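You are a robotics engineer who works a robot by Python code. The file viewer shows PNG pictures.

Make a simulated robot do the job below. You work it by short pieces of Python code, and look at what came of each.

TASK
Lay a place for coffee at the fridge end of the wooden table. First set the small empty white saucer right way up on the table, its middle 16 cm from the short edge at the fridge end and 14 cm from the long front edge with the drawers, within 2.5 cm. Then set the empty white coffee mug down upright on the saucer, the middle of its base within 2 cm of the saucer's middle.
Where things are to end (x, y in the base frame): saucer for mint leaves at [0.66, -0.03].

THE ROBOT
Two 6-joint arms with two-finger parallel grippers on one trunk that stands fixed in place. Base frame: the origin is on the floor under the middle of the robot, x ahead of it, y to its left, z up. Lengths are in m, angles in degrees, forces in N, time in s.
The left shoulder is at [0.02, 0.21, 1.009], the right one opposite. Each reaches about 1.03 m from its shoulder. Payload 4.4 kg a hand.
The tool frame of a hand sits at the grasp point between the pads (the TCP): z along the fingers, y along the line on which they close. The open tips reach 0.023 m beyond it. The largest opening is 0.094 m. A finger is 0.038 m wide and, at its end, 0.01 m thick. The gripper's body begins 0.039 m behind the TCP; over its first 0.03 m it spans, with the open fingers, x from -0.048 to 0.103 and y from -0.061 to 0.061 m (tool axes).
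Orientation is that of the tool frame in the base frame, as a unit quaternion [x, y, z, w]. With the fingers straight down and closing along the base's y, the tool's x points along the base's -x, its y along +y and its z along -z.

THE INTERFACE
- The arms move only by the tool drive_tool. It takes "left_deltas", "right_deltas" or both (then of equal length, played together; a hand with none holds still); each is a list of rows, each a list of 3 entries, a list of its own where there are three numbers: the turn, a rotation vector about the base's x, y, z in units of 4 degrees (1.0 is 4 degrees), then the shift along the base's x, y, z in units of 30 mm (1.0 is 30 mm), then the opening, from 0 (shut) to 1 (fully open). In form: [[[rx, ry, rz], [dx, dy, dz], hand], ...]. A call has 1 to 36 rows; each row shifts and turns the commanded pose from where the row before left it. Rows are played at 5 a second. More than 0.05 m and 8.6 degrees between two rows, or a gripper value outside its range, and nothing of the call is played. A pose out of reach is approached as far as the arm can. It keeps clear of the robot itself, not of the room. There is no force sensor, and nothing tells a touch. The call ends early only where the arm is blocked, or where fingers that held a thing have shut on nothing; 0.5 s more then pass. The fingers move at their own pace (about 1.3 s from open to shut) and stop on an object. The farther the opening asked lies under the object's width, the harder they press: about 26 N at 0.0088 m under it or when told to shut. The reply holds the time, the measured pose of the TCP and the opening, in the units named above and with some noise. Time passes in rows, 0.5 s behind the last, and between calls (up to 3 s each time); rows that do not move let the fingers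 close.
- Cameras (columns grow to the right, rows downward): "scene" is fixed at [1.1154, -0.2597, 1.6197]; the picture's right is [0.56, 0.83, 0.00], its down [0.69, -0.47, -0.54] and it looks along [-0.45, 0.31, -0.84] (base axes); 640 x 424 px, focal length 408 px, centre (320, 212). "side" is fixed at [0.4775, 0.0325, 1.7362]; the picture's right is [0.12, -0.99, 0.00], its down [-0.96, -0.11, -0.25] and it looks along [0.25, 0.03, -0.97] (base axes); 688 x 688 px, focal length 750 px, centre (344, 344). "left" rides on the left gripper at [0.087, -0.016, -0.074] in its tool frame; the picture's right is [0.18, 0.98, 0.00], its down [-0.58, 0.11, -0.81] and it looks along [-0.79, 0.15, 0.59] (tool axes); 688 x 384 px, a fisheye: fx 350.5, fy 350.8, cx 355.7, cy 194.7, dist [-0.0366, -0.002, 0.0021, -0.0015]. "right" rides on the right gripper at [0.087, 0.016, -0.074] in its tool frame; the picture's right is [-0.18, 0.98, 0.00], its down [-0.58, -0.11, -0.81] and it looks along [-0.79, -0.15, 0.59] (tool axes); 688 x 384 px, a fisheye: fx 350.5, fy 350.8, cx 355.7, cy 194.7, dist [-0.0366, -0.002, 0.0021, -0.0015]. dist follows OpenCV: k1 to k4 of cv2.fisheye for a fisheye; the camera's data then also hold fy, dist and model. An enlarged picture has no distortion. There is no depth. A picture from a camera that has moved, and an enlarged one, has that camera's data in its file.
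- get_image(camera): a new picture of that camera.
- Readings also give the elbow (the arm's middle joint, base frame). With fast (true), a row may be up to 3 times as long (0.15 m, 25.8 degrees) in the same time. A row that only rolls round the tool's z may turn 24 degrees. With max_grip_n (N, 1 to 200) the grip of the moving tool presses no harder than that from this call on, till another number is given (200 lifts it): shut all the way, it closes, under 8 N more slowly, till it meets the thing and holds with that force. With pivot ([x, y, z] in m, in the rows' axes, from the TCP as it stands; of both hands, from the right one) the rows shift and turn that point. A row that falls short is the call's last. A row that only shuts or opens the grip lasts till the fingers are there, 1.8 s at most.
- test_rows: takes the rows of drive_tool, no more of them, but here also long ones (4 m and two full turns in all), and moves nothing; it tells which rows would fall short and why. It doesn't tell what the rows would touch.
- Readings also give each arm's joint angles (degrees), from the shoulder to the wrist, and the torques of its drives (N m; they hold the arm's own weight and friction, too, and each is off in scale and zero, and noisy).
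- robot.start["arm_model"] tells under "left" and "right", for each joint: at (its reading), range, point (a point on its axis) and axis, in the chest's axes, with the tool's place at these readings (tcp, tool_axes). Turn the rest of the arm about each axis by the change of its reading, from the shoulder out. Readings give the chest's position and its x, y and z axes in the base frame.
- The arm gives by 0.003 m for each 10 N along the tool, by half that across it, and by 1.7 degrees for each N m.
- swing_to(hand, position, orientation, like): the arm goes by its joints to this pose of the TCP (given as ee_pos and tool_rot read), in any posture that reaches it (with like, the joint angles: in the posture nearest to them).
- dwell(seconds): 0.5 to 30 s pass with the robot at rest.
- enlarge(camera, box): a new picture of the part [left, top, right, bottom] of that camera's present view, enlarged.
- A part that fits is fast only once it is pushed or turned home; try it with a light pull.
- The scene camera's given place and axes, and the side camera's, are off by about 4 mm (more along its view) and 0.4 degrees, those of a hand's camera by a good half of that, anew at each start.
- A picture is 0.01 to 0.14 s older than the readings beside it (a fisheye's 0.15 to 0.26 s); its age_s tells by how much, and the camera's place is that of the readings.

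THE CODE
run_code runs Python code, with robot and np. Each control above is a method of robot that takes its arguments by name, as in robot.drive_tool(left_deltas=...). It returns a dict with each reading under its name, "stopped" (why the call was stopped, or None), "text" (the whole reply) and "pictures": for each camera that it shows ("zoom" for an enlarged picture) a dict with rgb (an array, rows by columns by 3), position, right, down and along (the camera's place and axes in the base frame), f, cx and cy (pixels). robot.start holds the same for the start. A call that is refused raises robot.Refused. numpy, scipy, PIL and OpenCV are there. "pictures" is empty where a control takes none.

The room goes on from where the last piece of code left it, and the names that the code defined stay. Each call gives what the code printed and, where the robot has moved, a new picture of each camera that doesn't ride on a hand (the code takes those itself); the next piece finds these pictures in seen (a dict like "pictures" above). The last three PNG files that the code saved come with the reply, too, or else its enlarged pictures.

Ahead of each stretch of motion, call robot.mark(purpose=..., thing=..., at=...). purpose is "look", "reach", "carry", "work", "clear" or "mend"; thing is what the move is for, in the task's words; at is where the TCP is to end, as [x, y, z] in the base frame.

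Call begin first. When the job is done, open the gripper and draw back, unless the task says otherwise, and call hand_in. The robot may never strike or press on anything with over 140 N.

Request:
begin()

```text
The code runs in /workdir/runs/start0.
t: 0.0
left_ee_pos: [0.7041, 0.223, 1.0916]
left_tool_rot: [0.002, 1.0, -0.001, -0.001]
left_grip_width: 0.0939
left_joint angles: [-11.9, 38.1, 0.0, 76.3, -20.7, 71.0, 19.6]
left_joint torques: [-6.9, -26.33, -2.81, -13.45, -1.52, 0.0, 0.1]
left_elbow: [0.3357, 0.2643, 1.3513]
right_ee_pos: [0.6393, -0.2994, 1.0016]
right_tool_rot: [-0.001, 1.0, 0.0, 0.0]
right_grip_width: 0.0939
right_joint angles: [-3.5, 32.5, 0.0, 97.0, -24.9, 54.5, 18.8]
right_joint torques: [-9.01, -29.41, -1.12, -9.89, -0.18, 0.12, 0.19]
right_elbow: [0.3045, -0.3196, 1.3642]
chest position: [0.001, -0.0002, 1.0081]
chest axes: [[1.0, 0.0, 0.0], [0.0, 1.0, 0.0], [0.0, 0.0, 1.0]]
at 0 s; pictures: scene, side
```

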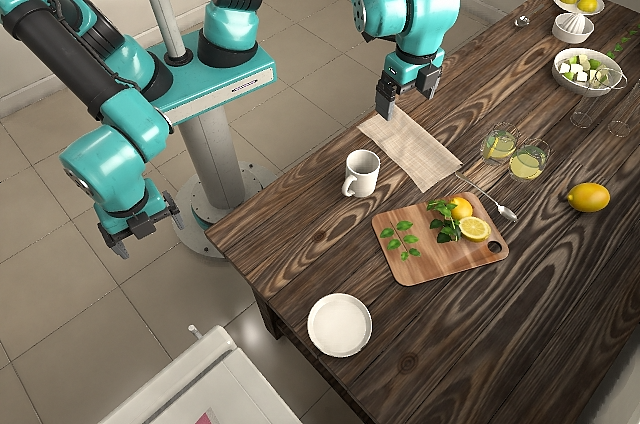

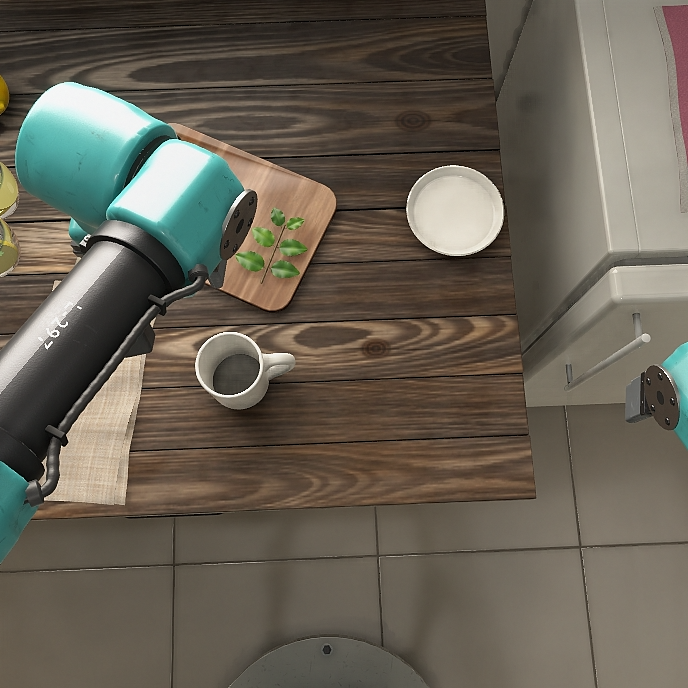

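```python
import cv2, json
from PIL import Image
print(robot.start.keys())
print(robot.start['arm_model'])
for k,p in robot.start['pictures'].items():
    print(k,{a:b for a,b in p.items() if a!='rgb'})
Z={}
def zoom(name,cam,box):
    r=robot.enlarge(camera=cam,box=box)
    p=r['pictures']['zoom']; Z[name]=p
    Image.fromarray(np.asarray(p['rgb']).astype(np.uint8)).save(name+'.png')
    print(name,np.asarray(p['rgb']).shape,{a:b for a,b in p.items() if a!='rgb'})
zoom('side_saucer','side',[385,140,525,280])
zoom('scene_saucer','scene',[290,275,390,375])
zoom('side_mug','side',[175,300,315,440])
```

```text
dict_keys(['stopped', 'text', 't', 'left_ee_pos', 'left_tool_rot', 'left_grip_width', 'left_joint angles', 'left_joint torques', 'left_elbow', 'right_ee_pos', 'right_tool_rot', 'right_grip_width', 'right_joint angles', 'right_joint torques', 'right_elbow', 'chest position', 'chest axes', 'pictures', 'arm_model'])
{'left': {'at': [-11.93, 38.1, 0.0, 76.33, -20.66, 71.02, 19.58], 'range': [[-129.0, 129.0], [-84.0, 118.0], [0.0, 0.0], [2.0, 147.0], [-164.0, 164.0], [-115.0, 115.0], [-172.0, 172.0]], 'point': [[0.02, 0.1484, -0.1677], [0.02, 0.2096, 0.0], [0.1047, 0.2307, 0.1098], [0.3339, 0.2648, 0.3446], [0.4561, 0.2365, 0.3425], [0.7042, 0.2228, 0.2608], [0.7042, 0.2227, 0.1908]], 'axis': [[0.0, 0.3429, 0.9394], [0.2068, 0.9191, -0.3355], [0.0, 0.0, 0.0], [0.2068, 0.9191, -0.3355], [-0.8908, 0.3187, 0.3239], [0.3362, 0.9418, -0.0018], [-0.0007, 0.0021, 1.0]], 'slides': [False, False, False, False, False, False, False], 'tcp': [0.7043, 0.2224, 0.0838], 'tool_axes': [[-1.0, 0.0011, -0.0007], [0.0011, 1.0, -0.0021], [0.0007, -0.0021, -1.0]]}, 'right': {'at': [-3.52, 32.53, 0.0, 96.99, -24.87, 54.45, 18.83], 'range': [[-129.0, 129.0], [-84.0, 118.0], [0.0, 0.0], [2.0, 147.0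], [-164.0, 164.0], [-115.0, 115.0], [-172.0, 172.0]], 'point': [[0.02, -0.1484, -0.1677], [0.02, -0.2096, 0.0], [0.0953, -0.2458, 0.1127], [0.3055, -0.3207, 0.3557], [0.4228, -0.299, 0.317], [0.6395, -0.2996, 0.1706], [0.6395, -0.2996, 0.1006]], 'axis': [[0.0, 0.3429, -0.9394], [-0.0614, 0.9376, 0.3423], [0.0, 0.0, 0.0], [-0.0614, 0.9376, 0.3423], [0.77, 0.2627, -0.5814], [-0.3228, 0.9465, 0.0001], [-0.0001, 0.0, -1.0]], 'slides': [False, False, False, False, False, False, False], 'tcp': [0.6395, -0.2996, -0.0064], 'tool_axes': [[-1.0, 0.0, 0.0001], [0.0, 1.0, 0.0], [-0.0001, 0.0, -1.0]]}}
scene {'position': array([ 1.1154, -0.2597,  1.6197]), 'right': array([0.5619, 0.8272, 0.    ]), 'down': array([ 0.694 , -0.4715, -0.5442]), 'along': array([-0.4501,  0.3058, -0.839 ]), 'f': 408.0, 'cx': 320.0, 'cy': 212.0, 'age_s': 0.06}
right {'position': array([ 0.5521, -0.2833,  1.0753]), 'right': array([ 1.851e-01,  9.827e-01, -8.000e-04]), 'down': array([ 0.582 , -0.109 ,  0.8058]), 'along': array([ 0.7919, -0.1496, -0.5921]), 'f': 350.5, 'cx': 355.7, 'cy': 194.7, 'fy': 350.8, 'dist': array([-0.0366, -0.002 ,  0.0021, -0.0015]), 'model': 'fisheye', 'age_s': 0.187}
left {'position': array([0.6174, 0.207 , 1.1661]), 'right': array([-0.184 ,  0.9829, -0.0013]), 'down': array([0.5816, 0.11  , 0.8059]), 'along': array([ 0.7924,  0.1475, -0.5919]), 'f': 350.5, 'cx': 355.7, 'cy': 194.7, 'fy': 350.8, 'dist': array([-0.0366, -0.002 ,  0.0021, -0.0015]), 'model': 'fisheye', 'age_s': 0.242}
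side {'position': array([0.4775, 0.0325, 1.7362]), 'right': array([ 0.1162, -0.9932,  0.    ]), 'down': array([-0.9622, -0.1126, -0.2481]), 'along': array([ 0.2464,  0.0288, -0.9687]), 'f': 750.0, 'cx': 344.0, 'cy': 344.0, 'age_s': 0.056}
side_saucer (688, 688, 3) {'position': array([0.4775, 0.0325, 1.7362]), 'right': array([ 0.1162, -0.9932,  0.    ]), 'down': array([-0.9622, -0.1126, -0.2481]), 'along': array([ 0.2464,  0.0288, -0.9687]), 'f': 3685.7, 'cx': -201.5, 'cy': 1002.5, 'age_s': 0.056}
scene_saucer (424, 640, 3) {'position': array([ 1.1154, -0.2597,  1.6197]), 'right': array([0.5619, 0.8272, 0.    ]), 'down': array([ 0.694 , -0.4715, -0.5442]), 'along': array([-0.4501,  0.3058, -0.839 ]), 'f': 1729.8, 'cx': 235.2, 'cy': -267.1, 'age_s': 0.06}
side_mug (688, 688, 3) {'position': array([0.4775, 0.0325, 1.7362]), 'right': array([ 0.1162, -0.9932,  0.    ]), 'down': array([-0.9622, -0.1126, -0.2481]), 'along': array([ 0.2464,  0.0288, -0.9687]), 'f': 3685.7, 'cx': 830.5, 'cy': 216.2, 'age_s': 0.056}
at 0 s; pictures: side_saucer.png, scene_saucer.png, side_mug.png
```

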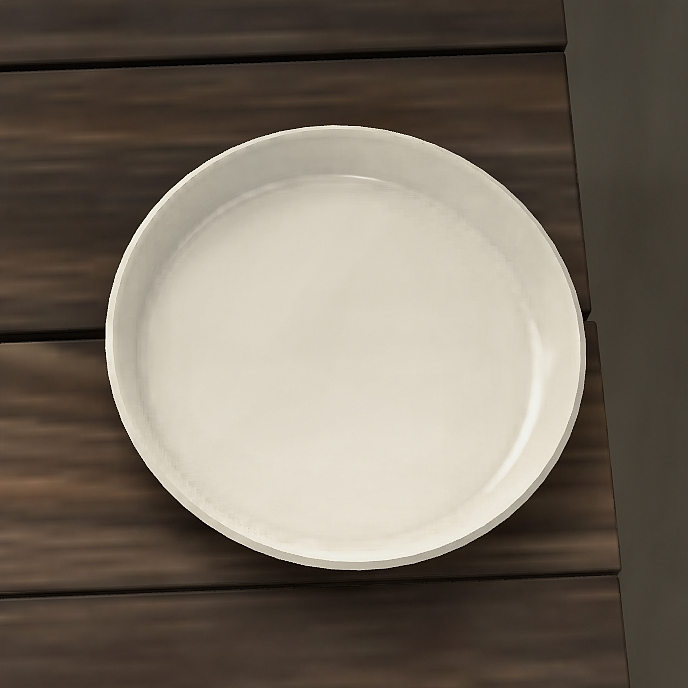

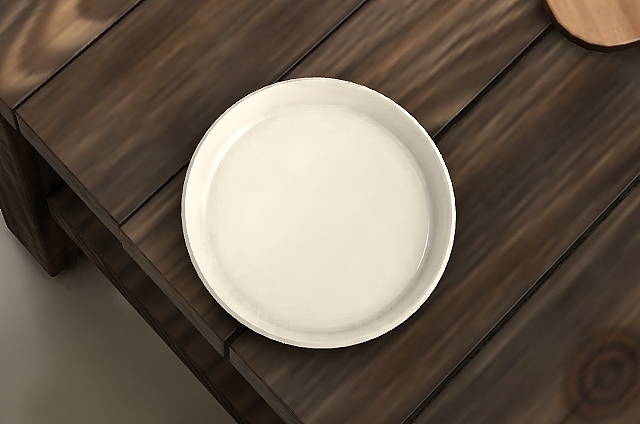

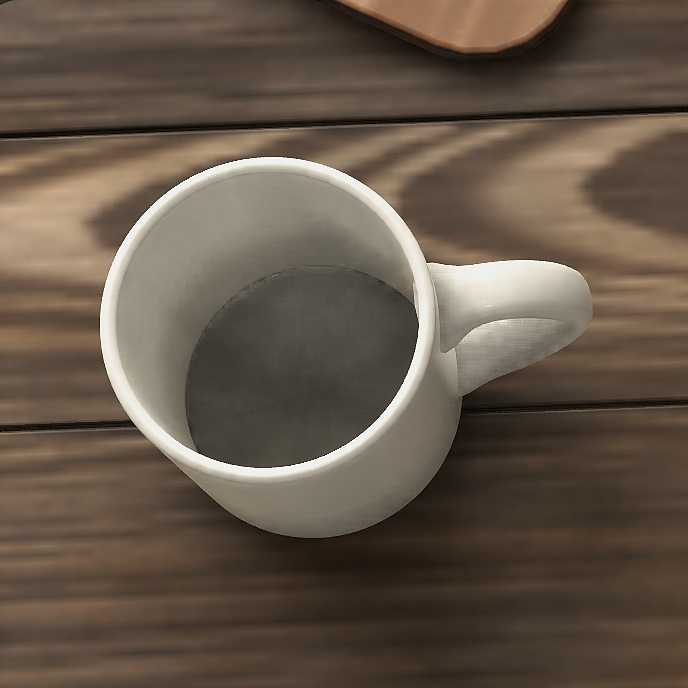

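```python
zoom('scene_mug','scene',[320,135,410,215])
def img(name,cam):
    r=robot.get_image(camera=cam)
    p=r['pictures'][cam]; Z[name]=p
    Image.fromarray(np.asarray(p['rgb']).astype(np.uint8)).save(name+'.png')
    return p
img('right0','right');img('left0','left')
```

```text
scene_mug (424, 640, 3) {'position': array([ 1.1154, -0.2597,  1.6197]), 'right': array([0.5619, 0.8272, 0.    ]), 'down': array([ 0.694 , -0.4715, -0.5442]), 'along': array([-0.4501,  0.3058, -0.839 ]), 'f': 2162.3, 'cx': 81.5, 'cy': 408.1, 'age_s': 0.06}
at 0 s; pictures: scene_mug.png, right0.png, left0.png
```

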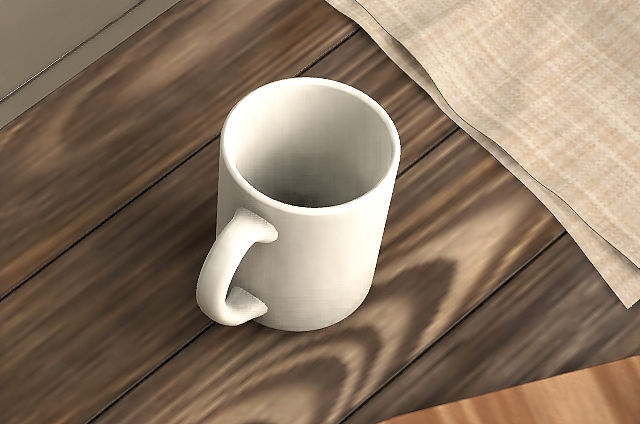

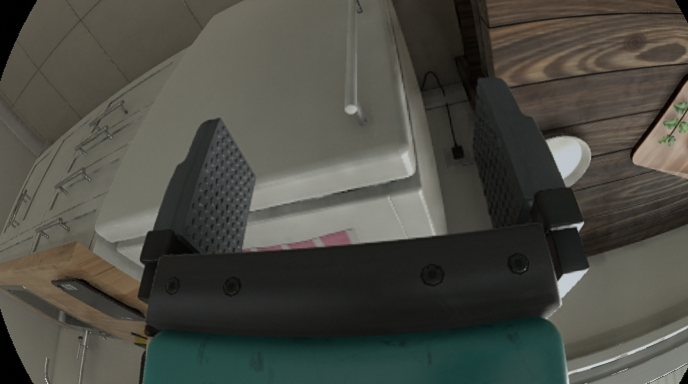

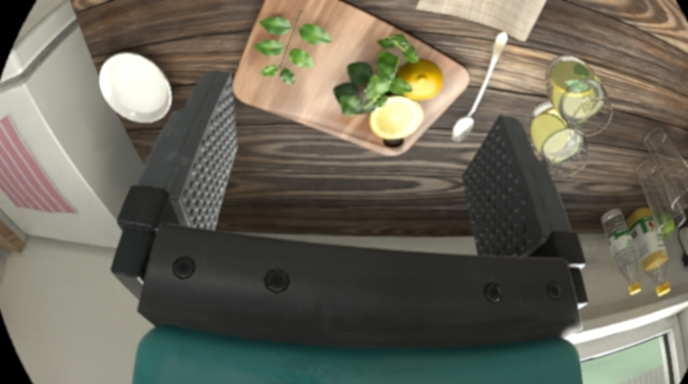

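```python
from scipy.optimize import least_squares
from scipy.spatial.transform import Rotation as Rot
P0=robot.start['pictures']
def ray(p,u,v):
    if p.get('model')=='fisheye':
        K=np.array([[p['f'],0,p['cx']],[0,p['fy'],p['cy']],[0,0,1.]])
        x,y=cv2.fisheye.undistortPoints(np.array([[[u,v]]],float),K,np.array(p['dist'],float))[0,0]
    else:
        x=(u-p['cx'])/p['f'];y=(v-p['cy'])/p['f']
    d=np.array(p['right'])*x+np.array(p['down'])*y+np.array(p['along'])
    return np.array(p['position']),d/np.linalg.norm(d)
def onz(p,u,v,z):
    o,d=ray(p,u,v);return o+d*(z-o[2])/d[2]
def proj(p,X):
    X=np.atleast_2d(X)-np.array(p['position'])
    c=np.stack([X@p['right'],X@p['down'],X@p['along']],1)
    if p.get('model')=='fisheye':
        r=np.hypot(c[:,0],c[:,1]);th=np.arctan2(r,c[:,2]);k=p['dist']
        td=th*(1+k[0]*th**2+k[1]*th**4+k[2]*th**6+k[3]*th**8)
        return np.stack([p['f']*td*c[:,0]/r+p['cx'],p['fy']*td*c[:,1]/r+p['cy']],1)
    return np.stack([p['f']*c[:,0]/c[:,2]+p['cx'],p['f']*c[:,1]/c[:,2]+p['cy']],1)
def tri(*obs):
    A=np.zeros((3,3));b=np.zeros(3);rs=[]
    for p,u,v in obs:
        o,d=ray(p,u,v);M=np.eye(3)-np.outer(d,d);A+=M;b+=M@o;rs.append((o,M))
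    X=np.linalg.solve(A,b)
    return X,[float(np.linalg.norm(M@(X-o))) for o,M in rs]
def contour(p,thr,seed):
    g=np.asarray(p['rgb']).astype(np.uint8).min(2)
    m=(g>thr).astype(np.uint8)
    m=cv2.morphologyEx(m,cv2.MORPH_OPEN,np.ones((3,3),np.uint8))
    cs,_=cv2.findContours(m,cv2.RETR_EXTERNAL,cv2.CHAIN_APPROX_NONE)
    c=[c for c in cs if cv2.pointPolygonTest(c,seed,False)>=0][0]
    return c[:,0,:].astype(float)
c1=contour(Z['side_saucer'],110,(340,340));c2=contour(Z['scene_saucer'],140,(320,212))
def fitc(obs,x0):
    def res(x):
        r=[]
        for p,c in obs:
            for u,v in c:
                X=onz(p,u,v,x[2]);r.append(np.hypot(X[0]-x[0],X[1]-x[1])-x[3])
        return np.array(r)
    s=least_squares(res,x0,loss='soft_l1',f_scale=0.001)
    return s.x,np.std(s.fun)
print(fitc([(Z['side_saucer'],c1[::10]),(Z['scene_saucer'],c2[::6])],[.9,-.07,.78,.07]))
for z in [.75,.76,.77,.78,.79]:
  for p,c in [(Z['side_saucer'],c1),(Z['scene_saucer'],c2)]:
    X=np.array([onz(p,u,v,z) for u,v in c[::5]])
    s=least_squares(lambda x:np.hypot(X[:,0]-x[0],X[:,1]-x[1])-x[2],[.9,-.07,.07]);print(z,s.x.round(4),np.std(s.fun).round(5))
print(tri((P0['side'],536,498),(P0['scene'],205,232)))
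zoom('side_corner','side',[470,420,580,530])
zoom('scene_corner','scene',[180,200,300,280])
zoom('side_area','side',[260,250,560,550])
```

```text
(array([ 0.92197875, -0.07268986,  0.78922149,  0.06668553]), np.float64(0.003733775512966697))
0.75 [ 0.9423 -0.0724  0.0694] 0.00011
0.75 [ 0.9102 -0.0693  0.0694] 0.00021
0.76 [ 0.9376 -0.0714  0.0687] 0.00011
0.76 [ 0.9126 -0.0715  0.0686] 0.00021
0.77 [ 0.9329 -0.0703  0.068 ] 0.0001
0.77 [ 0.9149 -0.0737  0.0678] 0.00021
0.78 [ 0.9281 -0.0692  0.0673] 0.0001
0.78 [ 0.9173 -0.0759  0.067 ] 0.0002
0.79 [ 0.9234 -0.0682  0.0666] 0.0001
0.79 [ 0.9196 -0.0781  0.0662] 0.0002
(array([ 0.55092294, -0.20752345,  0.766271  ]), [0.003727376948314615, 0.003727376948314607])
side_corner (688, 688, 3) {'position': array([0.4775, 0.0325, 1.7362]), 'right': array([ 0.1162, -0.9932,  0.    ]), 'down': array([-0.9622, -0.1126, -0.2481]), 'along': array([ 0.2464,  0.0288, -0.9687]), 'f': 4690.8, 'cx': -788.1, 'cy': -475.3, 'age_s': 0.056}
scene_corner (424, 640, 3) {'position': array([ 1.1154, -0.2597,  1.6197]), 'right': array([0.5619, 0.8272, 0.    ]), 'down': array([ 0.694 , -0.4715, -0.5442]), 'along': array([-0.4501,  0.3058, -0.839 ]), 'f': 2162.3, 'cx': 744.0, 'cy': 63.6, 'age_s': 0.06}
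side_area (688, 688, 3) {'position': array([0.4775, 0.0325, 1.7362]), 'right': array([ 0.1162, -0.9932,  0.    ]), 'down': array([-0.9622, -0.1126, -0.2481]), 'along': array([ 0.2464,  0.0288, -0.9687]), 'f': 1720.0, 'cx': 192.6, 'cy': 215.6, 'age_s': 0.056}
at 0 s; pictures: side_corner.png, scene_corner.png, side_area.png
```

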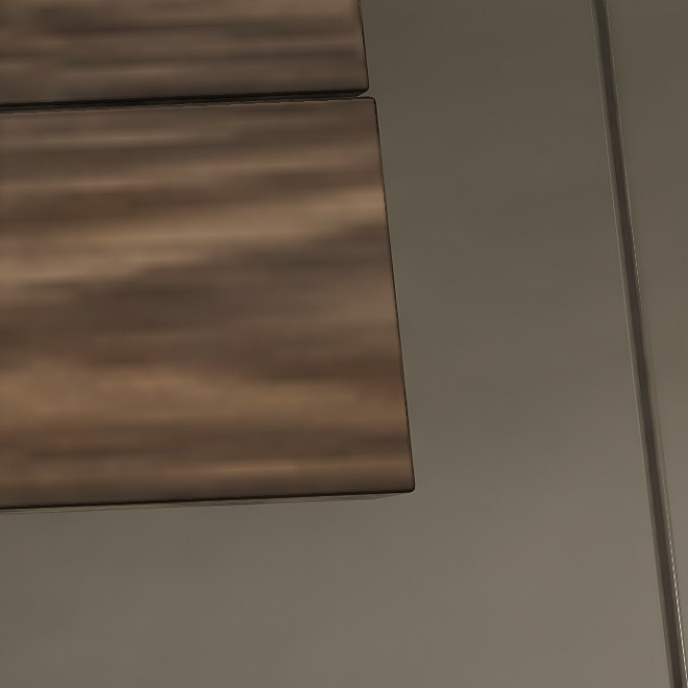

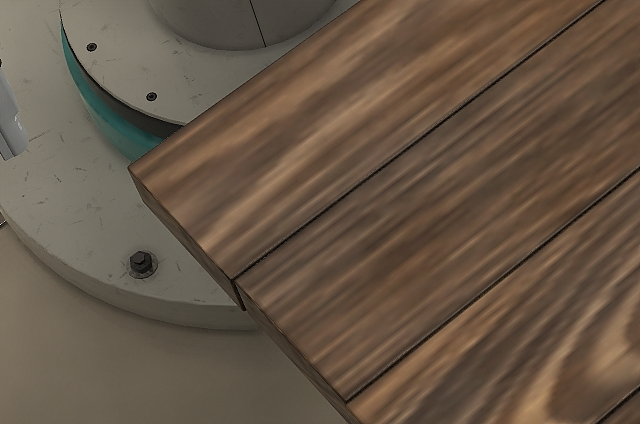

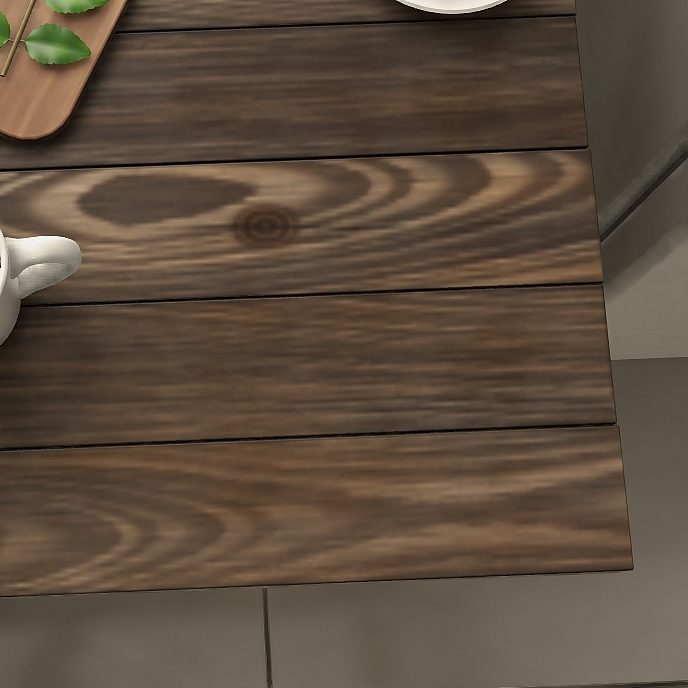

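```python
print(tri((Z['side_corner'],414,490),(Z['scene_corner'],129,167)))
print(tri((Z['side_corner'],372,95),(Z['scene_corner'],233,280)))
print(tri((Z['side_area'],603,283),(Z['scene_corner'],346,403)))
print('knot',tri((Z['side_area'],265,225),(P0['scene'],320,236)))
print('knot2',tri((P0['side'],414,121),(P0['scene'],408,363)))
for zt in [.75,.76,.77]:
    C=onz(Z['side_corner'],414,490,zt)
    F=onz(P0['side'],40,519,zt); S=onz(P0['side'],487,10,zt)
    a=(F-C)/np.linalg.norm(F-C);b=(S-C)/np.linalg.norm(S-C)
    print(zt,C,a,b,a@b,C+.16*a+.14*b)
    C=onz(Z['scene_corner'],129,167,zt)
    F=onz(P0['scene'],526,1,zt); S=onz(P0['scene'],378,423,zt)
    a=(F-C)/np.linalg.norm(F-C);b=(S-C)/np.linalg.norm(S-C)
    print(zt,C,a,b,a@b,C+.16*a+.14*b)
m1=np.array([(100,320),(270,156),(437,310),(270,482),(150,207),(388,200),(392,426),(146,432)],float)
m2=np.array([(220,140),(305,77),(400,150),(315,215),(245,96),(375,100),(375,196),(245,190)],float)
print(fitc([(Z['side_mug'],m1),(Z['scene_mug'],m2)],[.65,.18,.86,.04]))
for z in [.85,.86,.87,.88]:
  for p,c in [(Z['side_mug'],m1),(Z['scene_mug'],m2)]:
    X=np.array([onz(p,u,v,z) for u,v in c])
    s=least_squares(lambda x:np.hypot(X[:,0]-x[0],X[:,1]-x[1])-x[2],[.65,.18,.04]);print(z,s.x.round(4),np.std(s.fun).round(5))
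zoom('l_saucer','left',[80,35,200,135])
zoom('r_saucer','right',[500,100,688,220])
zoom('scene_rh','scene',[80,170,200,270])
```

```text
(array([ 0.55004814, -0.20824852,  0.76824663]), [0.004696376549547438, 0.0046963765495474045])
(array([ 0.62890566, -0.19524648,  0.76922701]), [0.004830138053361081, 0.004830138053361117])
(array([ 0.70908738, -0.18207497,  0.77033459]), [0.005009827494981234, 0.005009827494981275])
knot (array([0.71958078, 0.01476615, 0.77362191]), [0.004669500204061501, 0.004669500204061536])
knot2 (array([ 1.05870404, -0.00400792,  0.77476297]), [0.004421504499496754, 0.00442150449949674])
0.75 [ 0.55309895 -0.20820641  0.75      ] [-0.1565234   0.98767425  0.        ] [0.98791472 0.1549984  0.        ] -0.001543847791180796 [ 0.66636327 -0.02847876  0.75      ]
0.75 [ 0.53555344 -0.21145917  0.75      ] [-0.16183758  0.98681741  0.        ] [0.98750515 0.15758671 0.        ] -0.004306128879191083 [ 0.64791015 -0.03150624  0.75      ]
0.76 [ 0.55233238 -0.20576567  0.76      ] [-0.1565234   0.98767425  0.        ] [0.98791472 0.1549984  0.        ] -0.0015438477911808128 [ 0.6655967  -0.02603801  0.76      ]
0.76 [ 0.54222064 -0.21201385  0.76      ] [-0.16183758  0.98681741  0.        ] [0.98750515 0.15758671 0.        ] -0.00430612887919112 [ 0.65457735 -0.03206092  0.76      ]
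0.77 [ 0.55156581 -0.20332492  0.77      ] [-0.1565234   0.98767425  0.        ] [0.98791472 0.1549984  0.        ] -0.0015438477911808508 [ 0.66483013 -0.02359726  0.77      ]
0.77 [ 0.54888784 -0.21256853  0.77      ] [-0.16183758  0.98681741  0.        ] [0.98750515 0.15758671 0.        ] -0.004306128879191093 [ 0.66124455 -0.03261561  0.77      ]
(array([0.65489625, 0.18538882, 0.86615823, 0.04077377]), np.float64(0.004313329503529349))
0.85 [0.6614 0.1933 0.0413] 0.00021
0.85 [0.6418 0.1895 0.0412] 0.00021
0.86 [0.6593 0.1915 0.0408] 0.00021
0.86 [0.648  0.1836 0.0407] 0.00021
0.87 [0.6572 0.1897 0.0404] 0.00021
0.87 [0.6541 0.1778 0.0402] 0.00021
0.88 [0.6552 0.1879 0.0399] 0.00021
0.88 [0.6603 0.1719 0.0396] 0.0002
l_saucer (688, 688, 3) {'position': array([0.6174, 0.207 , 1.1661]), 'right': array([-0.184 ,  0.9829, -0.0013]), 'down': array([0.5816, 0.11  , 0.8059]), 'along': array([ 0.7924,  0.1475, -0.5919]), 'f': 983.3, 'cx': 1165.4, 'cy': 772.9, 'age_s': 0.242}
r_saucer (688, 688, 3) {'position': array([ 0.5521, -0.2833,  1.0753]), 'right': array([ 1.851e-01,  9.827e-01, -8.000e-04]), 'down': array([ 0.582 , -0.109 ,  0.8058]), 'along': array([ 0.7919, -0.1496, -0.5921]), 'f': 598.1, 'cx': -263.6, 'cy': 445.0, 'age_s': 0.187}
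scene_rh (424, 640, 3) {'position': array([ 1.1154, -0.2597,  1.6197]), 'right': array([0.5619, 0.8272, 0.    ]), 'down': array([ 0.694 , -0.4715, -0.5442]), 'along': array([-0.4501,  0.3058, -0.839 ]), 'f': 1729.8, 'cx': 1083.2, 'cy': 178.1, 'age_s': 0.06}
at 0 s; pictures: l_saucer.png, r_saucer.png, scene_rh.png
```

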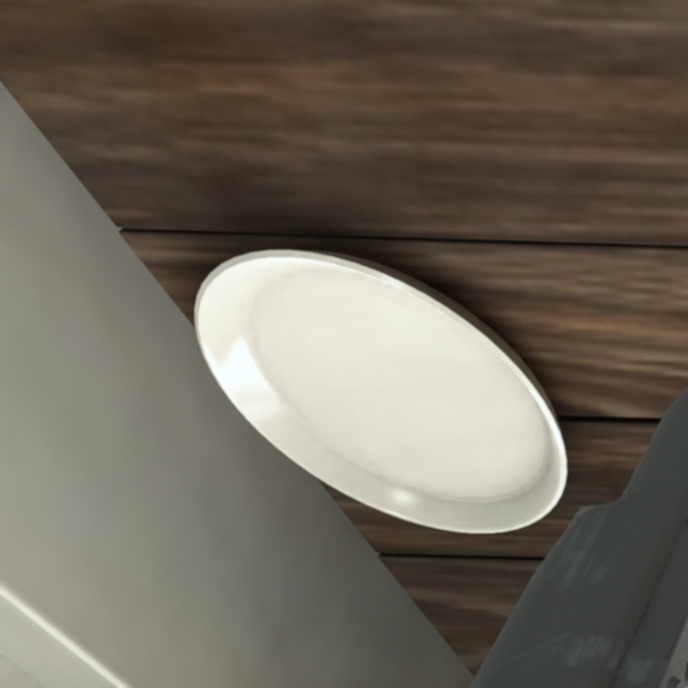

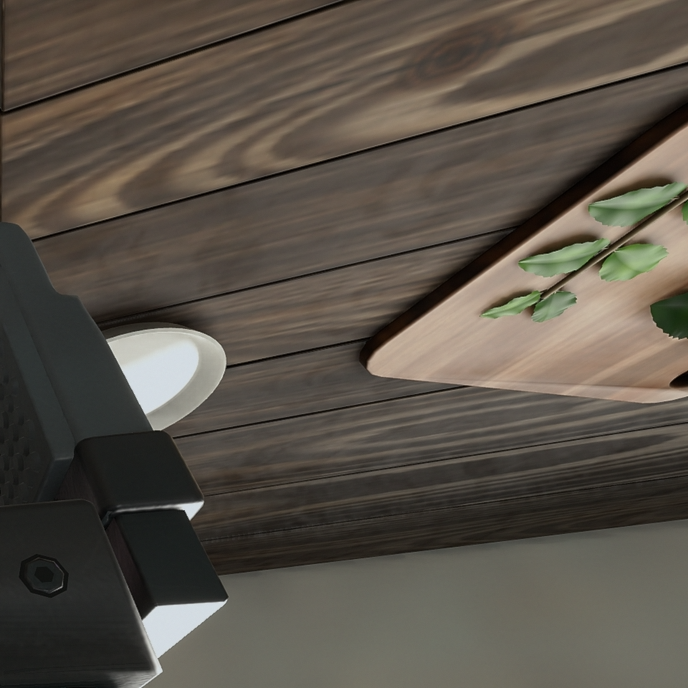

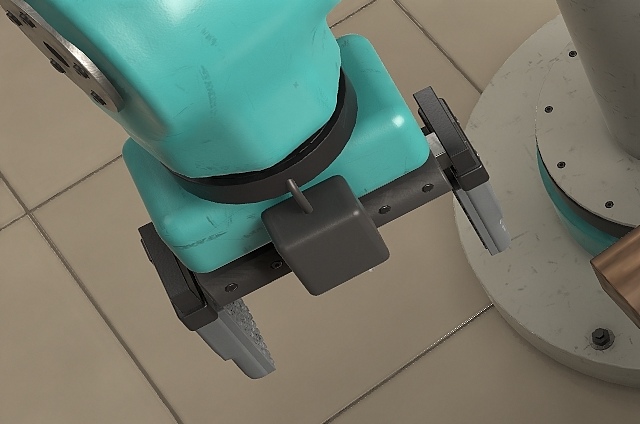

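```python
zoom('l_board','left',[220,0,360,120])
zoom('side_board','side',[215,170,355,320])
zoom('scene_board','scene',[360,195,470,295])
```

```text
l_board (688, 688, 3) {'position': array([0.6174, 0.207 , 1.1661]), 'right': array([-0.184 ,  0.9829, -0.0013]), 'down': array([0.5816, 0.11  , 0.8059]), 'along': array([ 0.7924,  0.1475, -0.5919]), 'f': 1419.3, 'cx': 668.2, 'cy': 976.7, 'age_s': 0.242}
side_board (688, 688, 3) {'position': array([0.4775, 0.0325, 1.7362]), 'right': array([ 0.1162, -0.9932,  0.    ]), 'down': array([-0.9622, -0.1126, -0.2481]), 'along': array([ 0.2464,  0.0288, -0.9687]), 'f': 3440.0, 'cx': 614.6, 'cy': 798.1, 'age_s': 0.056}
scene_board (424, 640, 3) {'position': array([ 1.1154, -0.2597,  1.6197]), 'right': array([0.5619, 0.8272, 0.    ]), 'down': array([ 0.694 , -0.4715, -0.5442]), 'along': array([-0.4501,  0.3058, -0.839 ]), 'f': 1729.8, 'cx': -82.8, 'cy': 72.1, 'age_s': 0.06}
at 0 s; pictures: l_board.png, side_board.png, scene_board.png
```

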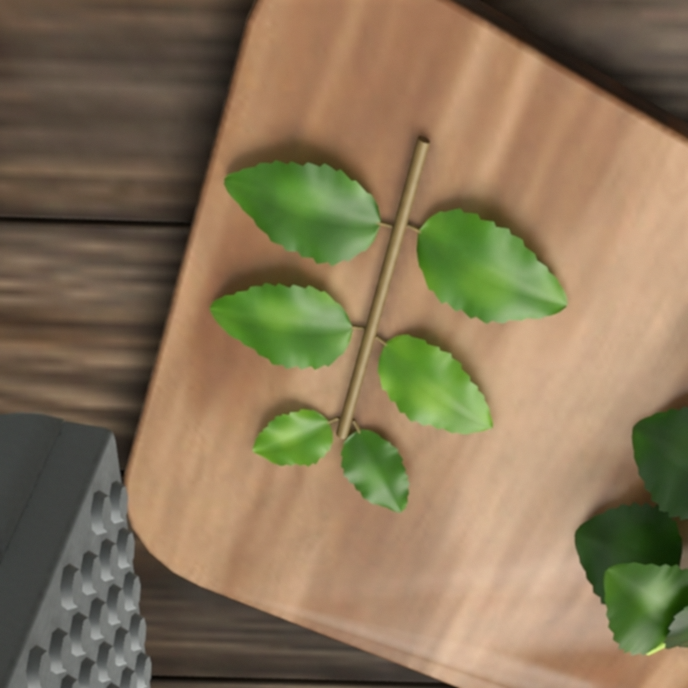

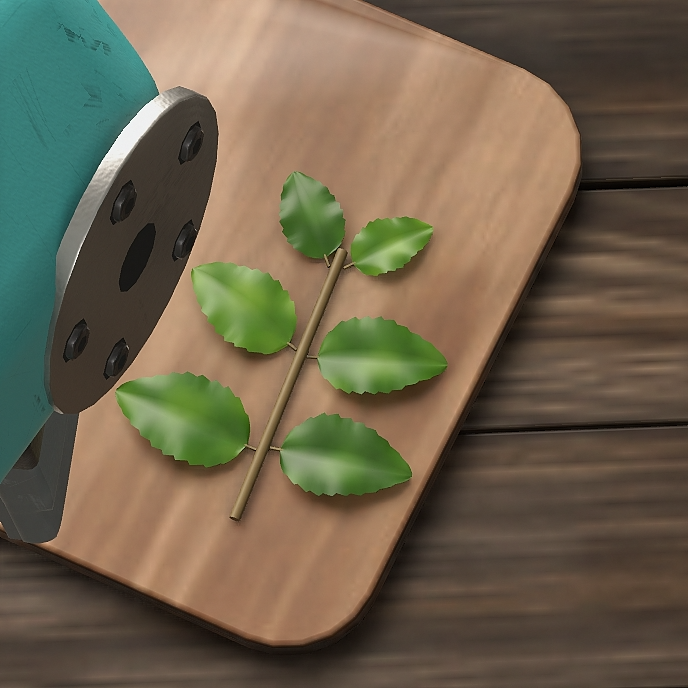

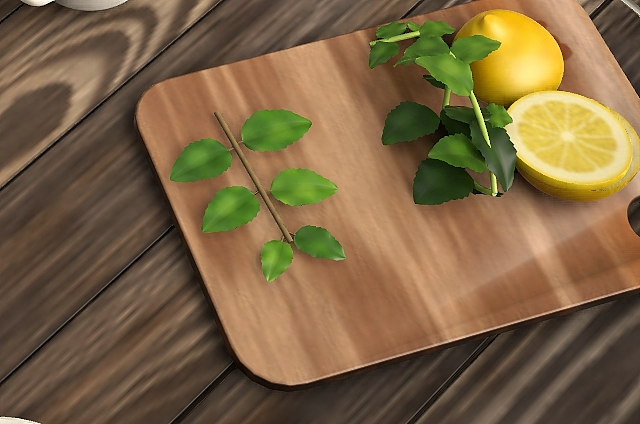

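```python
zoom('r_board','right',[625,80,688,180])
zoom('r_edge','right',[465,0,600,110])
zoom('r_sauc2','right',[535,125,605,195])
```

```text
r_board (688, 688, 3) {'position': array([ 0.5521, -0.2833,  1.0753]), 'right': array([ 1.851e-01,  9.827e-01, -8.000e-04]), 'down': array([ 0.582 , -0.109 ,  0.8058]), 'along': array([ 0.7919, -0.1496, -0.5921]), 'f': 1087.5, 'cx': -1090.9, 'cy': 680.1, 'age_s': 0.187}
r_edge (688, 688, 3) {'position': array([ 0.5521, -0.2833,  1.0753]), 'right': array([ 1.851e-01,  9.827e-01, -8.000e-04]), 'down': array([ 0.582 , -0.109 ,  0.8058]), 'along': array([ 0.7919, -0.1496, -0.5921]), 'f': 987.1, 'cx': -326.9, 'cy': 874.4, 'age_s': 0.187}
r_sauc2 (688, 688, 3) {'position': array([ 0.5521, -0.2833,  1.0753]), 'right': array([ 1.851e-01,  9.827e-01, -8.000e-04]), 'down': array([ 0.582 , -0.109 ,  0.8058]), 'along': array([ 0.7919, -0.1496, -0.5921]), 'f': 2039.6, 'cx': -1158.3, 'cy': 600.9, 'age_s': 0.187}
at 0 s; pictures: r_board.png, r_edge.png, r_sauc2.png
```

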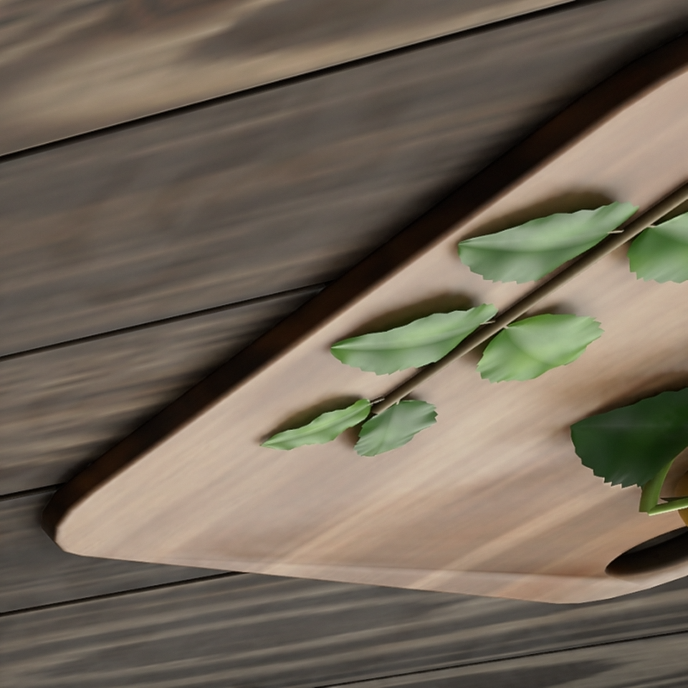

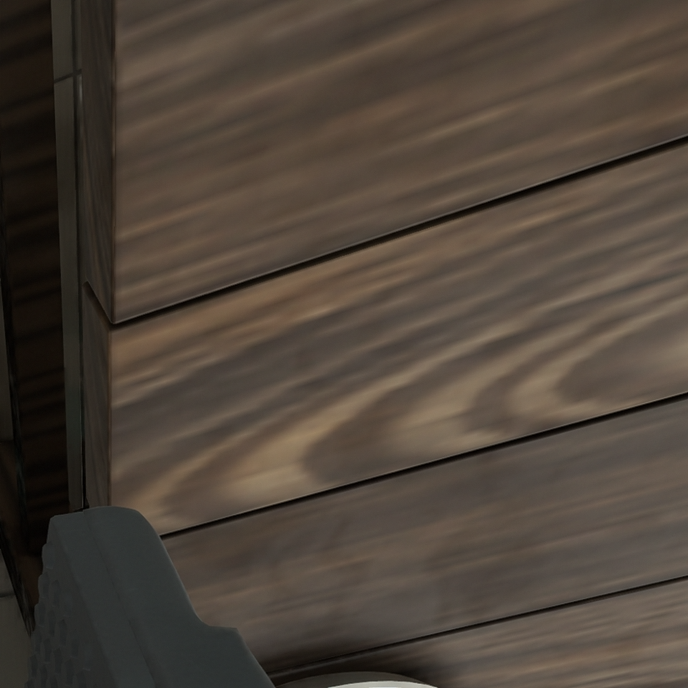

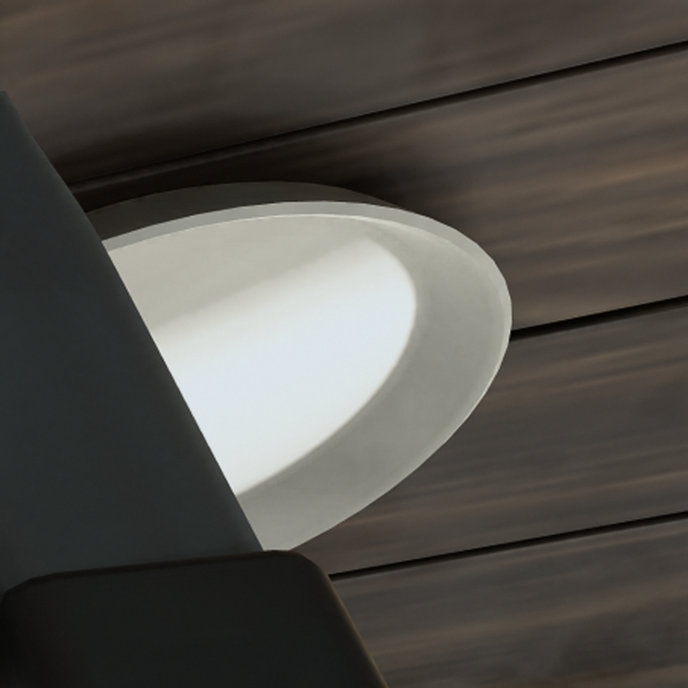

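```python
Z['side']=P0['side'];Z['scene']=P0['scene']
def camof(n):
    return 'side' if n.startswith('side') else 'scene' if n.startswith('scene') else 'left' if n.startswith('l') else 'right'
cams=['side','scene','left','right']
CAL={c:np.zeros(6) for c in cams}
def adj(n,cal=None):
    p=Z[n];d=(cal or CAL)[camof(n)]
    R=np.stack([p['right'],p['down'],p['along']],1)
    R2=R@Rot.from_rotvec(d[3:]).as_matrix()
    q=dict(p);q['position']=np.array(p['position'])+R@d[:3];q['right'],q['down'],q['along']=R2.T
    return q
pts={
'stem0':(0,[('l_board',423,141),('side_board',235,517),('scene_board',216,113)]),
'stem1':(0,[('l_board',342,436),('side_board',342,250),('scene_board',291,241),('r_board',375,411)]),
'tipA':(0,[('l_board',224,180),('side_board',412,476),('scene_board',170,179),('r_board',458,244)]),
'tipB':(0,[('l_board',211,310),('side_board',448,366),('scene_board',203,232),('r_board',331,348)]),
'tipC':(0,[('l_board',252,450),('side_board',433,227),('scene_board',270,282),('r_board',262,445)]),
'tipD':(0,[('l_board',567,303),('side_board',116,391),('scene_board',312,123)]),
'tipE':(0,[('l_board',492,427),('side_board',192,269),('scene_board',338,187)]),
'corner':(1,[('side_corner',413,490),('scene_corner',130,167)]),
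'g1':(1,[('side_corner',370,94),('scene_corner',234,280)]),
'g2':(1,[('side_area',603,283),('scene_corner',346,403),('r_edge',113,324)]),
'g3':(1,[('side_area',588,147),('scene_saucer',14,109)]),
'g4':(1,[('side_saucer',618,572),('scene_saucer',119,225),('l_saucer',121,231)]),
'g5':(1,[('side_saucer',591,317),('scene_saucer',228,346)]),
'g6':(1,[('side_saucer',565,48),('l_saucer',380,554)]),
'knot':(1,[('side_area',265,225),('r_saucer',449,57)]),
}
c3=contour(Z['l_saucer'],135,(380,390))
sl=np.array([(195,310),(201,350),(235,405),(290,460),(360,503),(430,527),(490,533),(540,519),(565,480),(562,440),(540,392)],float)
sr=np.array([(511,320),(500,275),(470,243),(500,365),(465,420),(400,480),(330,528)],float)
circ={'saucer':([.92,-.07,.79,.067],[('side_saucer',c1[c1[:,1]<400][::50]),('scene_saucer',c2[::60]),('l_saucer',sl),('r_sauc2',sr)]),
      'mug':([.655,.185,.866,.0405],[('side_mug',m1),('scene_mug',m2)])}
def BA():
    global CAL,ZT,CIR,PT
    names=list(pts);cn=list(circ)
    X0=[tri(*[(Z[n],u,v) for n,u,v in pts[k][1]])[0] for k in names]
    x0=np.concatenate([np.zeros(24),[.765],np.ravel(X0),np.ravel([circ[k][0] for k in cn])])
    def res(x):
        cal={c:x[6*i:6*i+6] for i,c in enumerate(cams)};r=[]
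        cache={}
        def A(n):
            if n not in cache: cache[n]=adj(n,cal)
            return cache[n]
        for c in cams:
            s=1 if c in('side','scene') else .55
            r+=list(cal[c]/(s*np.array([.003,.003,.005,.005,.005,.005])))
        for i,k in enumerate(names):
            X=x[25+3*i:28+3*i]
            if pts[k][0]: r.append((X[2]-x[24])/.0008)
            for n,u,v in pts[k][1]:
                o,d=ray(A(n),u,v);e=(X-o)-d*((X-o)@d);r+=list(e/.0007)
        j=25+3*len(names)
        for i,k in enumerate(cn):
            c=x[j+4*i:j+4*i+4]
            for n,uv in circ[k][1]:
                for u,v in uv:
                    X=onz(A(n),u,v,c[2]);r.append((np.hypot(X[0]-c[0],X[1]-c[1])-c[3])/.0012)
        return np.array(r)
    s=least_squares(res,x0,loss='soft_l1',f_scale=2,x_scale=.001)
    x=s.x;CAL={c:x[6*i:6*i+6] for i,c in enumerate(cams)};ZT=x[24]
    sd=np.sqrt(np.diag(np.linalg.inv(s.jac.T@s.jac)))
    j=25+3*len(names);CIR={k:x[j+4*i:j+4*i+4] for i,k in enumerate(cn)};PT={k:x[25+3*i:28+3*i] for i,k in enumerate(names)}
    print('rms',np.std(s.fun),np.abs(s.fun).max(),'ZT',ZT,sd[24])
    for c in cams: print(c,(CAL[c][:3]*1000).round(1),np.degrees(CAL[c][3:]).round(2))
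    for i,k in enumerate(cn): print(k,CIR[k].round(4),sd[j+4*i:j+4*i+4].round(4))
    print({k:v.round(4) for k,v in PT.items() if pts[k][0]})
BA()
```

```text
rms 0.2983206621468887 1.1817999781025041 ZT 0.7735036190098205 0.0026955902679731067
side [1.2 1.2 0.5] [0.04 0.18 0.06]
scene [ 3.5 -0.3 -2.9] [0.12 0.19 0.14]
left [-0.9 -0.   1.5] [-0.   -0.01  0.03]
right [ 0.3 -0.4 -2.5] [ 0.05  0.1  -0.02]
saucer [ 0.9224 -0.0729  0.792   0.0664] [0.0024 0.0015 0.0026 0.0004]
mug [0.6568 0.1851 0.8716 0.0403] [0.0019 0.0017 0.0028 0.0003]
{'corner': array([ 0.5512, -0.2061,  0.7733]), 'g1': array([ 0.6298, -0.1934,  0.7734]), 'g2': array([ 0.7095, -0.1808,  0.7736]), 'g3': array([ 0.7894, -0.1678,  0.7738]), 'g4': array([ 0.8706, -0.1554,  0.774 ]), 'g5': array([ 0.9478, -0.1434,  0.7731]), 'g6': array([ 1.0305, -0.1305,  0.7734]), 'knot': array([0.7216, 0.0146, 0.7735])}
at 0 s; pictures: none, as the robot has not moved
```

```python
S=CIR['saucer']
def rad(n,uv,zs,C=None):
    C=S if C is None else C
    for z in zs:
        r=[np.hypot(*(onz(adj(n),u,v,z)[:2]-C[:2])) for u,v in uv]
        print(n,round(z-ZT,4),np.round(r,4))
zs=ZT+np.array([0,.002,.004,.006])
rad('side_saucer',[(345,176),(225,207),(143,340),(537,370),(505,475),(200,490)],zs)
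rad('r_sauc2',[(417,315),(385,390),(300,465),(400,265)],zs)
rad('scene_saucer',[(430,230),(320,104),(207,210),(400,293)],zs)
print('outer base')
rad('r_sauc2',[(250,182),(150,195),(330,187),(100,211)],zs)
print('rim band')
rad('r_sauc2',[(300,201),(300,214),(200,210),(200,222)],ZT+np.array([.016,.018,.02,.022]))
print('handle',tri((adj('side_mug'),591,300),(adj('scene_mug'),198,280)))
print([onz(adj('side_mug'),u,v,z).round(4) for u,v,z in [(450,305,.858),(540,287,.85),(591,305,.825)]])
print('fridge handle',tri((adj('side'),646,339),(adj('scene'),192,328),(adj('right0'),351,109)))
print('fridge corner',tri((adj('side'),612,268),(adj('scene'),236,345),(adj('right0'),412,172)))
print('mug base');rad('side_mug',[(315,538),(400,508),(450,450)],[ZT,ZT+.005],CIR['mug']);rad('scene_mug',[(300,331),(350,312)],[ZT,ZT+.005],CIR['mug'])
zoom('scene_lh','scene',[360,40,460,130])
zoom('side_rh','side',[600,340,688,450])
zoom('scene_rf','scene',[95,205,165,265])
```

```text
side_saucer 0.0 [0.0604 0.0587 0.0551 0.0566 0.0558 0.0534]
side_saucer 0.002 [0.0593 0.0579 0.0552 0.0562 0.0559 0.0542]
side_saucer 0.004 [0.0583 0.0572 0.0553 0.0558 0.0561 0.0549]
side_saucer 0.006 [0.0572 0.0565 0.0553 0.0553 0.0562 0.0556]
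r_sauc2 0.0 [0.0596 0.0647 0.068  0.0549]
r_sauc2 0.002 [0.0582 0.0623 0.0649 0.0544]
r_sauc2 0.004 [0.0569 0.06   0.0619 0.054 ]
r_sauc2 0.006 [0.0557 0.0577 0.0589 0.0539]
scene_saucer 0.0 [0.0561 0.0594 0.0545 0.0536]
scene_saucer 0.002 [0.0559 0.0586 0.0544 0.0538]
scene_saucer 0.004 [0.0557 0.0579 0.0544 0.0541]
scene_saucer 0.006 [0.0556 0.0571 0.0543 0.0543]
outer base
r_sauc2 0.0 [0.0546 0.0538 0.0562 0.0529]
r_sauc2 0.002 [0.0564 0.0561 0.0573 0.0553]
r_sauc2 0.004 [0.0582 0.0584 0.0586 0.0577]
r_sauc2 0.006 [0.0601 0.0607 0.0599 0.0601]
rim band
r_sauc2 0.016 [0.0643 0.0611 0.0649 0.0615]
r_sauc2 0.018 [0.0662 0.0629 0.0672 0.0638]
r_sauc2 0.02 [0.0682 0.0649 0.0695 0.0661]
r_sauc2 0.022 [0.0702 0.0668 0.0718 0.0685]
handle (array([0.6753073 , 0.1108516 , 0.84636958]), [0.00045118774648110417, 0.00045118774648096767])
[array([0.6677, 0.1442, 0.858 ]), array([0.6765, 0.1239, 0.85  ]), array([0.679, 0.113, 0.825])]
fridge handle (array([ 0.7655176 , -0.32701389,  0.80900427]), [0.001280361258973846, 0.001102659970387505, 0.001118022843573204])
fridge corner (array([ 0.85044724, -0.27312844,  0.82748949]), [0.002978281865744869, 0.004523535351648827, 0.0024029597627127993])
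mug base
side_mug 0.0 [0.0373 0.0362 0.0368]
side_mug 0.005 [0.0381 0.0373 0.0376]
scene_mug 0.0 [0.0339 0.0349]
scene_mug 0.005 [0.0374 0.0367]
scene_lh (424, 640, 3) {'position': array([ 1.1154, -0.2597,  1.6197]), 'right': array([0.5619, 0.8272, 0.    ]), 'down': array([ 0.694 , -0.4715, -0.5442]), 'along': array([-0.4501,  0.3058, -0.839 ]), 'f': 1922.0, 'cx': -104.0, 'cy': 810.3, 'age_s': 0.06}
side_rh (688, 688, 3) {'position': array([0.4775, 0.0325, 1.7362]), 'right': array([ 0.1162, -0.9932,  0.    ]), 'down': array([-0.9622, -0.1126, -0.2481]), 'along': array([ 0.2464,  0.0288, -0.9687]), 'f': 4690.8, 'cx': -1463.6, 'cy': 25.0, 'age_s': 0.056}
scene_rf (424, 640, 3) {'position': array([ 1.1154, -0.2597,  1.6197]), 'right': array([0.5619, 0.8272, 0.    ]), 'down': array([ 0.694 , -0.4715, -0.5442]), 'along': array([-0.4501,  0.3058, -0.839 ]), 'f': 2883.0, 'cx': 1662.7, 'cy': 49.5, 'age_s': 0.06}
at 0 s; pictures: scene_lh.png, side_rh.png, scene_rf.png
```

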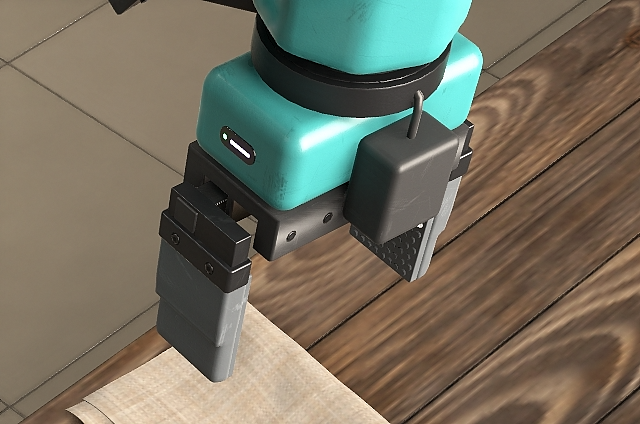

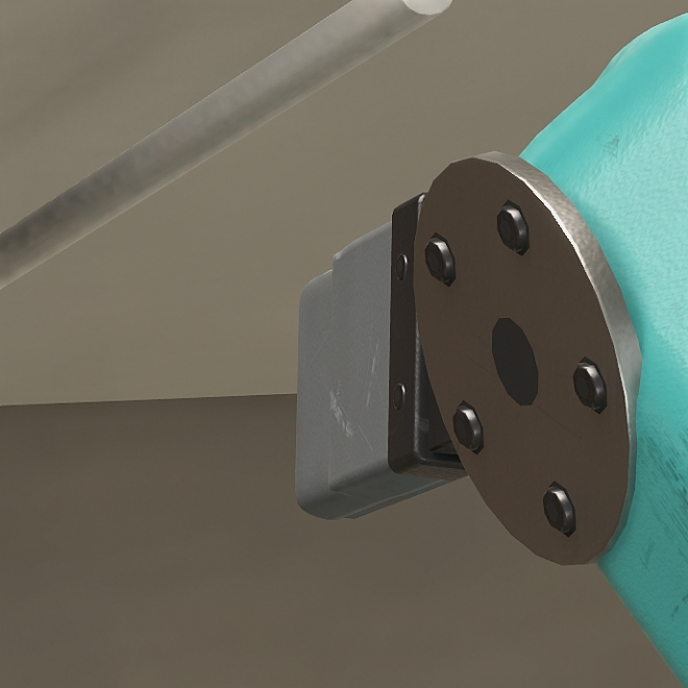

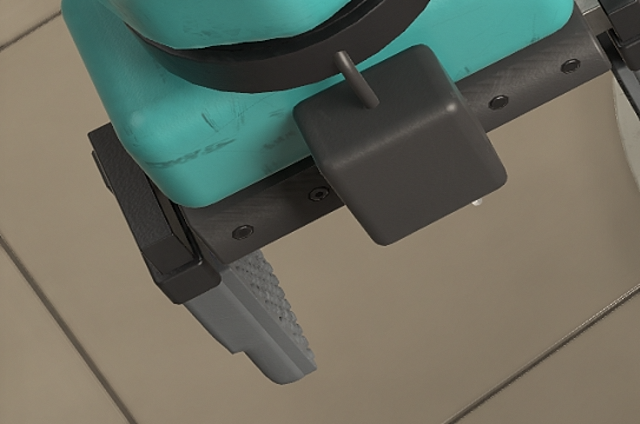

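```python
from scipy.spatial.transform import Slerp
from scipy.special import comb
R0=Rot.from_quat([0,1,0,0])
def Ryaw(a): return Rot.from_euler('z',a,degrees=True)*R0
CMD={h:[np.array(robot.start[h+'_ee_pos']),Rot.from_quat(robot.start[h+'_tool_rot']),1.0] for h in('left','right')}
def bez(P,s):
    n=len(P)-1;return sum(comb(n,i)*s**i*(1-s)**(n-i)*np.array(P[i],float) for i in range(n+1))
def plan(st,ctrl,R1,g1,n,rfrac=1.0,gfrac=(0,1)):
    p,R,g=st;P=[p]+list(ctrl);sl=Slerp([0,1],Rot.concatenate([R,R1]));rows=[];pp,Rp=p,R
    ss=np.linspace(0,1,200);Q=np.array([bez(P,s) for s in ss]);L=np.r_[0,np.cumsum(np.linalg.norm(np.diff(Q,axis=0),axis=1))]+1e-9*ss
    for i in range(1,n+1):
        t=i/n;e=t*t*(3-2*t);s=np.interp(e*L[-1],L,ss)
        tr=min(1,t/rfrac);q=bez(P,s);Rq=sl(tr*tr*(3-2*tr))
        gg=g+(g1-g)*np.clip((t-gfrac[0])/(gfrac[1]-gfrac[0]),0,1)
        rows.append([(np.degrees((Rq*Rp.inv()).as_rotvec())/4).tolist(),((q-pp)/.03).tolist(),float(np.clip(gg,0,1))]);pp,Rp=q,Rq
    return rows,[pp,Rp,g1]
def show(r,h):
    print('t',r['t'],'stopped',r['stopped'],'pos',r[h+'_ee_pos'],'cmd',CMD[h][0].round(4),'roterr',np.degrees((Rot.from_quat(r[h+'_tool_rot'])*CMD[h][1].inv()).as_rotvec()).round(2),'grip',r[h+'_grip_width']);print(' q',r[h+'_joint angles'],'tau',r[h+'_joint torques'])
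def go(h,rows,st,**k):
    global last
    last=robot.drive_tool(**{h+'_deltas':rows},**k);CMD[h]=st;show(last,h);return last
def rimpose(C,phi,th,rT,hT,zt):
    er=np.array([np.cos(np.radians(phi)),np.sin(np.radians(phi)),0]);ez=np.array([0,0,1.]);t=np.radians(th)
    z=-er*np.sin(t)-ez*np.cos(t);y=-er*np.cos(t)+ez*np.sin(t);x=np.cross(y,z)
    T=np.array([C[0],C[1],zt])+er*rT+ez*hT
    return T-.023*z,Rot.from_matrix(np.stack([x,y,z],1))
PHI=210;TH=29
G,RG=rimpose(S,PHI,TH,.0578,.0085,ZT)
zt_=RG.apply([0,0,1]);PRE=G-.04*zt_
print(G,PRE)
rows1,st1=plan(CMD['right'],[PRE-.13*zt_+[0,0,.03],PRE],RG,.28,15,rfrac=.85,gfrac=(0,.7))
print(robot.test_rows(right_deltas=rows1)['text'])
TG=np.array([.662,-.028])
D,RD=rimpose(TG,PHI,TH,.0578,.0085,ZT)
r2,s2=plan(st1,[G],RG,.2,3);r3,s3=plan(s2,[G+[0,0,.07],D+[0,0,.07],D],RD,.2,10)
print(robot.test_rows(right_deltas=rows1+r2+r3)['text'])
print(max(np.linalg.norm(r[0])*4 for r in rows1),max(np.linalg.norm(r[1])*.03 for r in rows1))
```

```text
[ 0.86270186 -0.10733376  0.80211987] [ 0.84590756 -0.11702995  0.83710466]
every row is in reach
right hand would fall short: row 24, 25, 26, 27 (row 24: joint 6 at its end (1 is at the shoulder); short by 0.012 m and 1.0 degrees; another posture of the arm reaches the last pose)
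7.763426883382079 0.03376159057624829
at 0 s; pictures: scene, side
```

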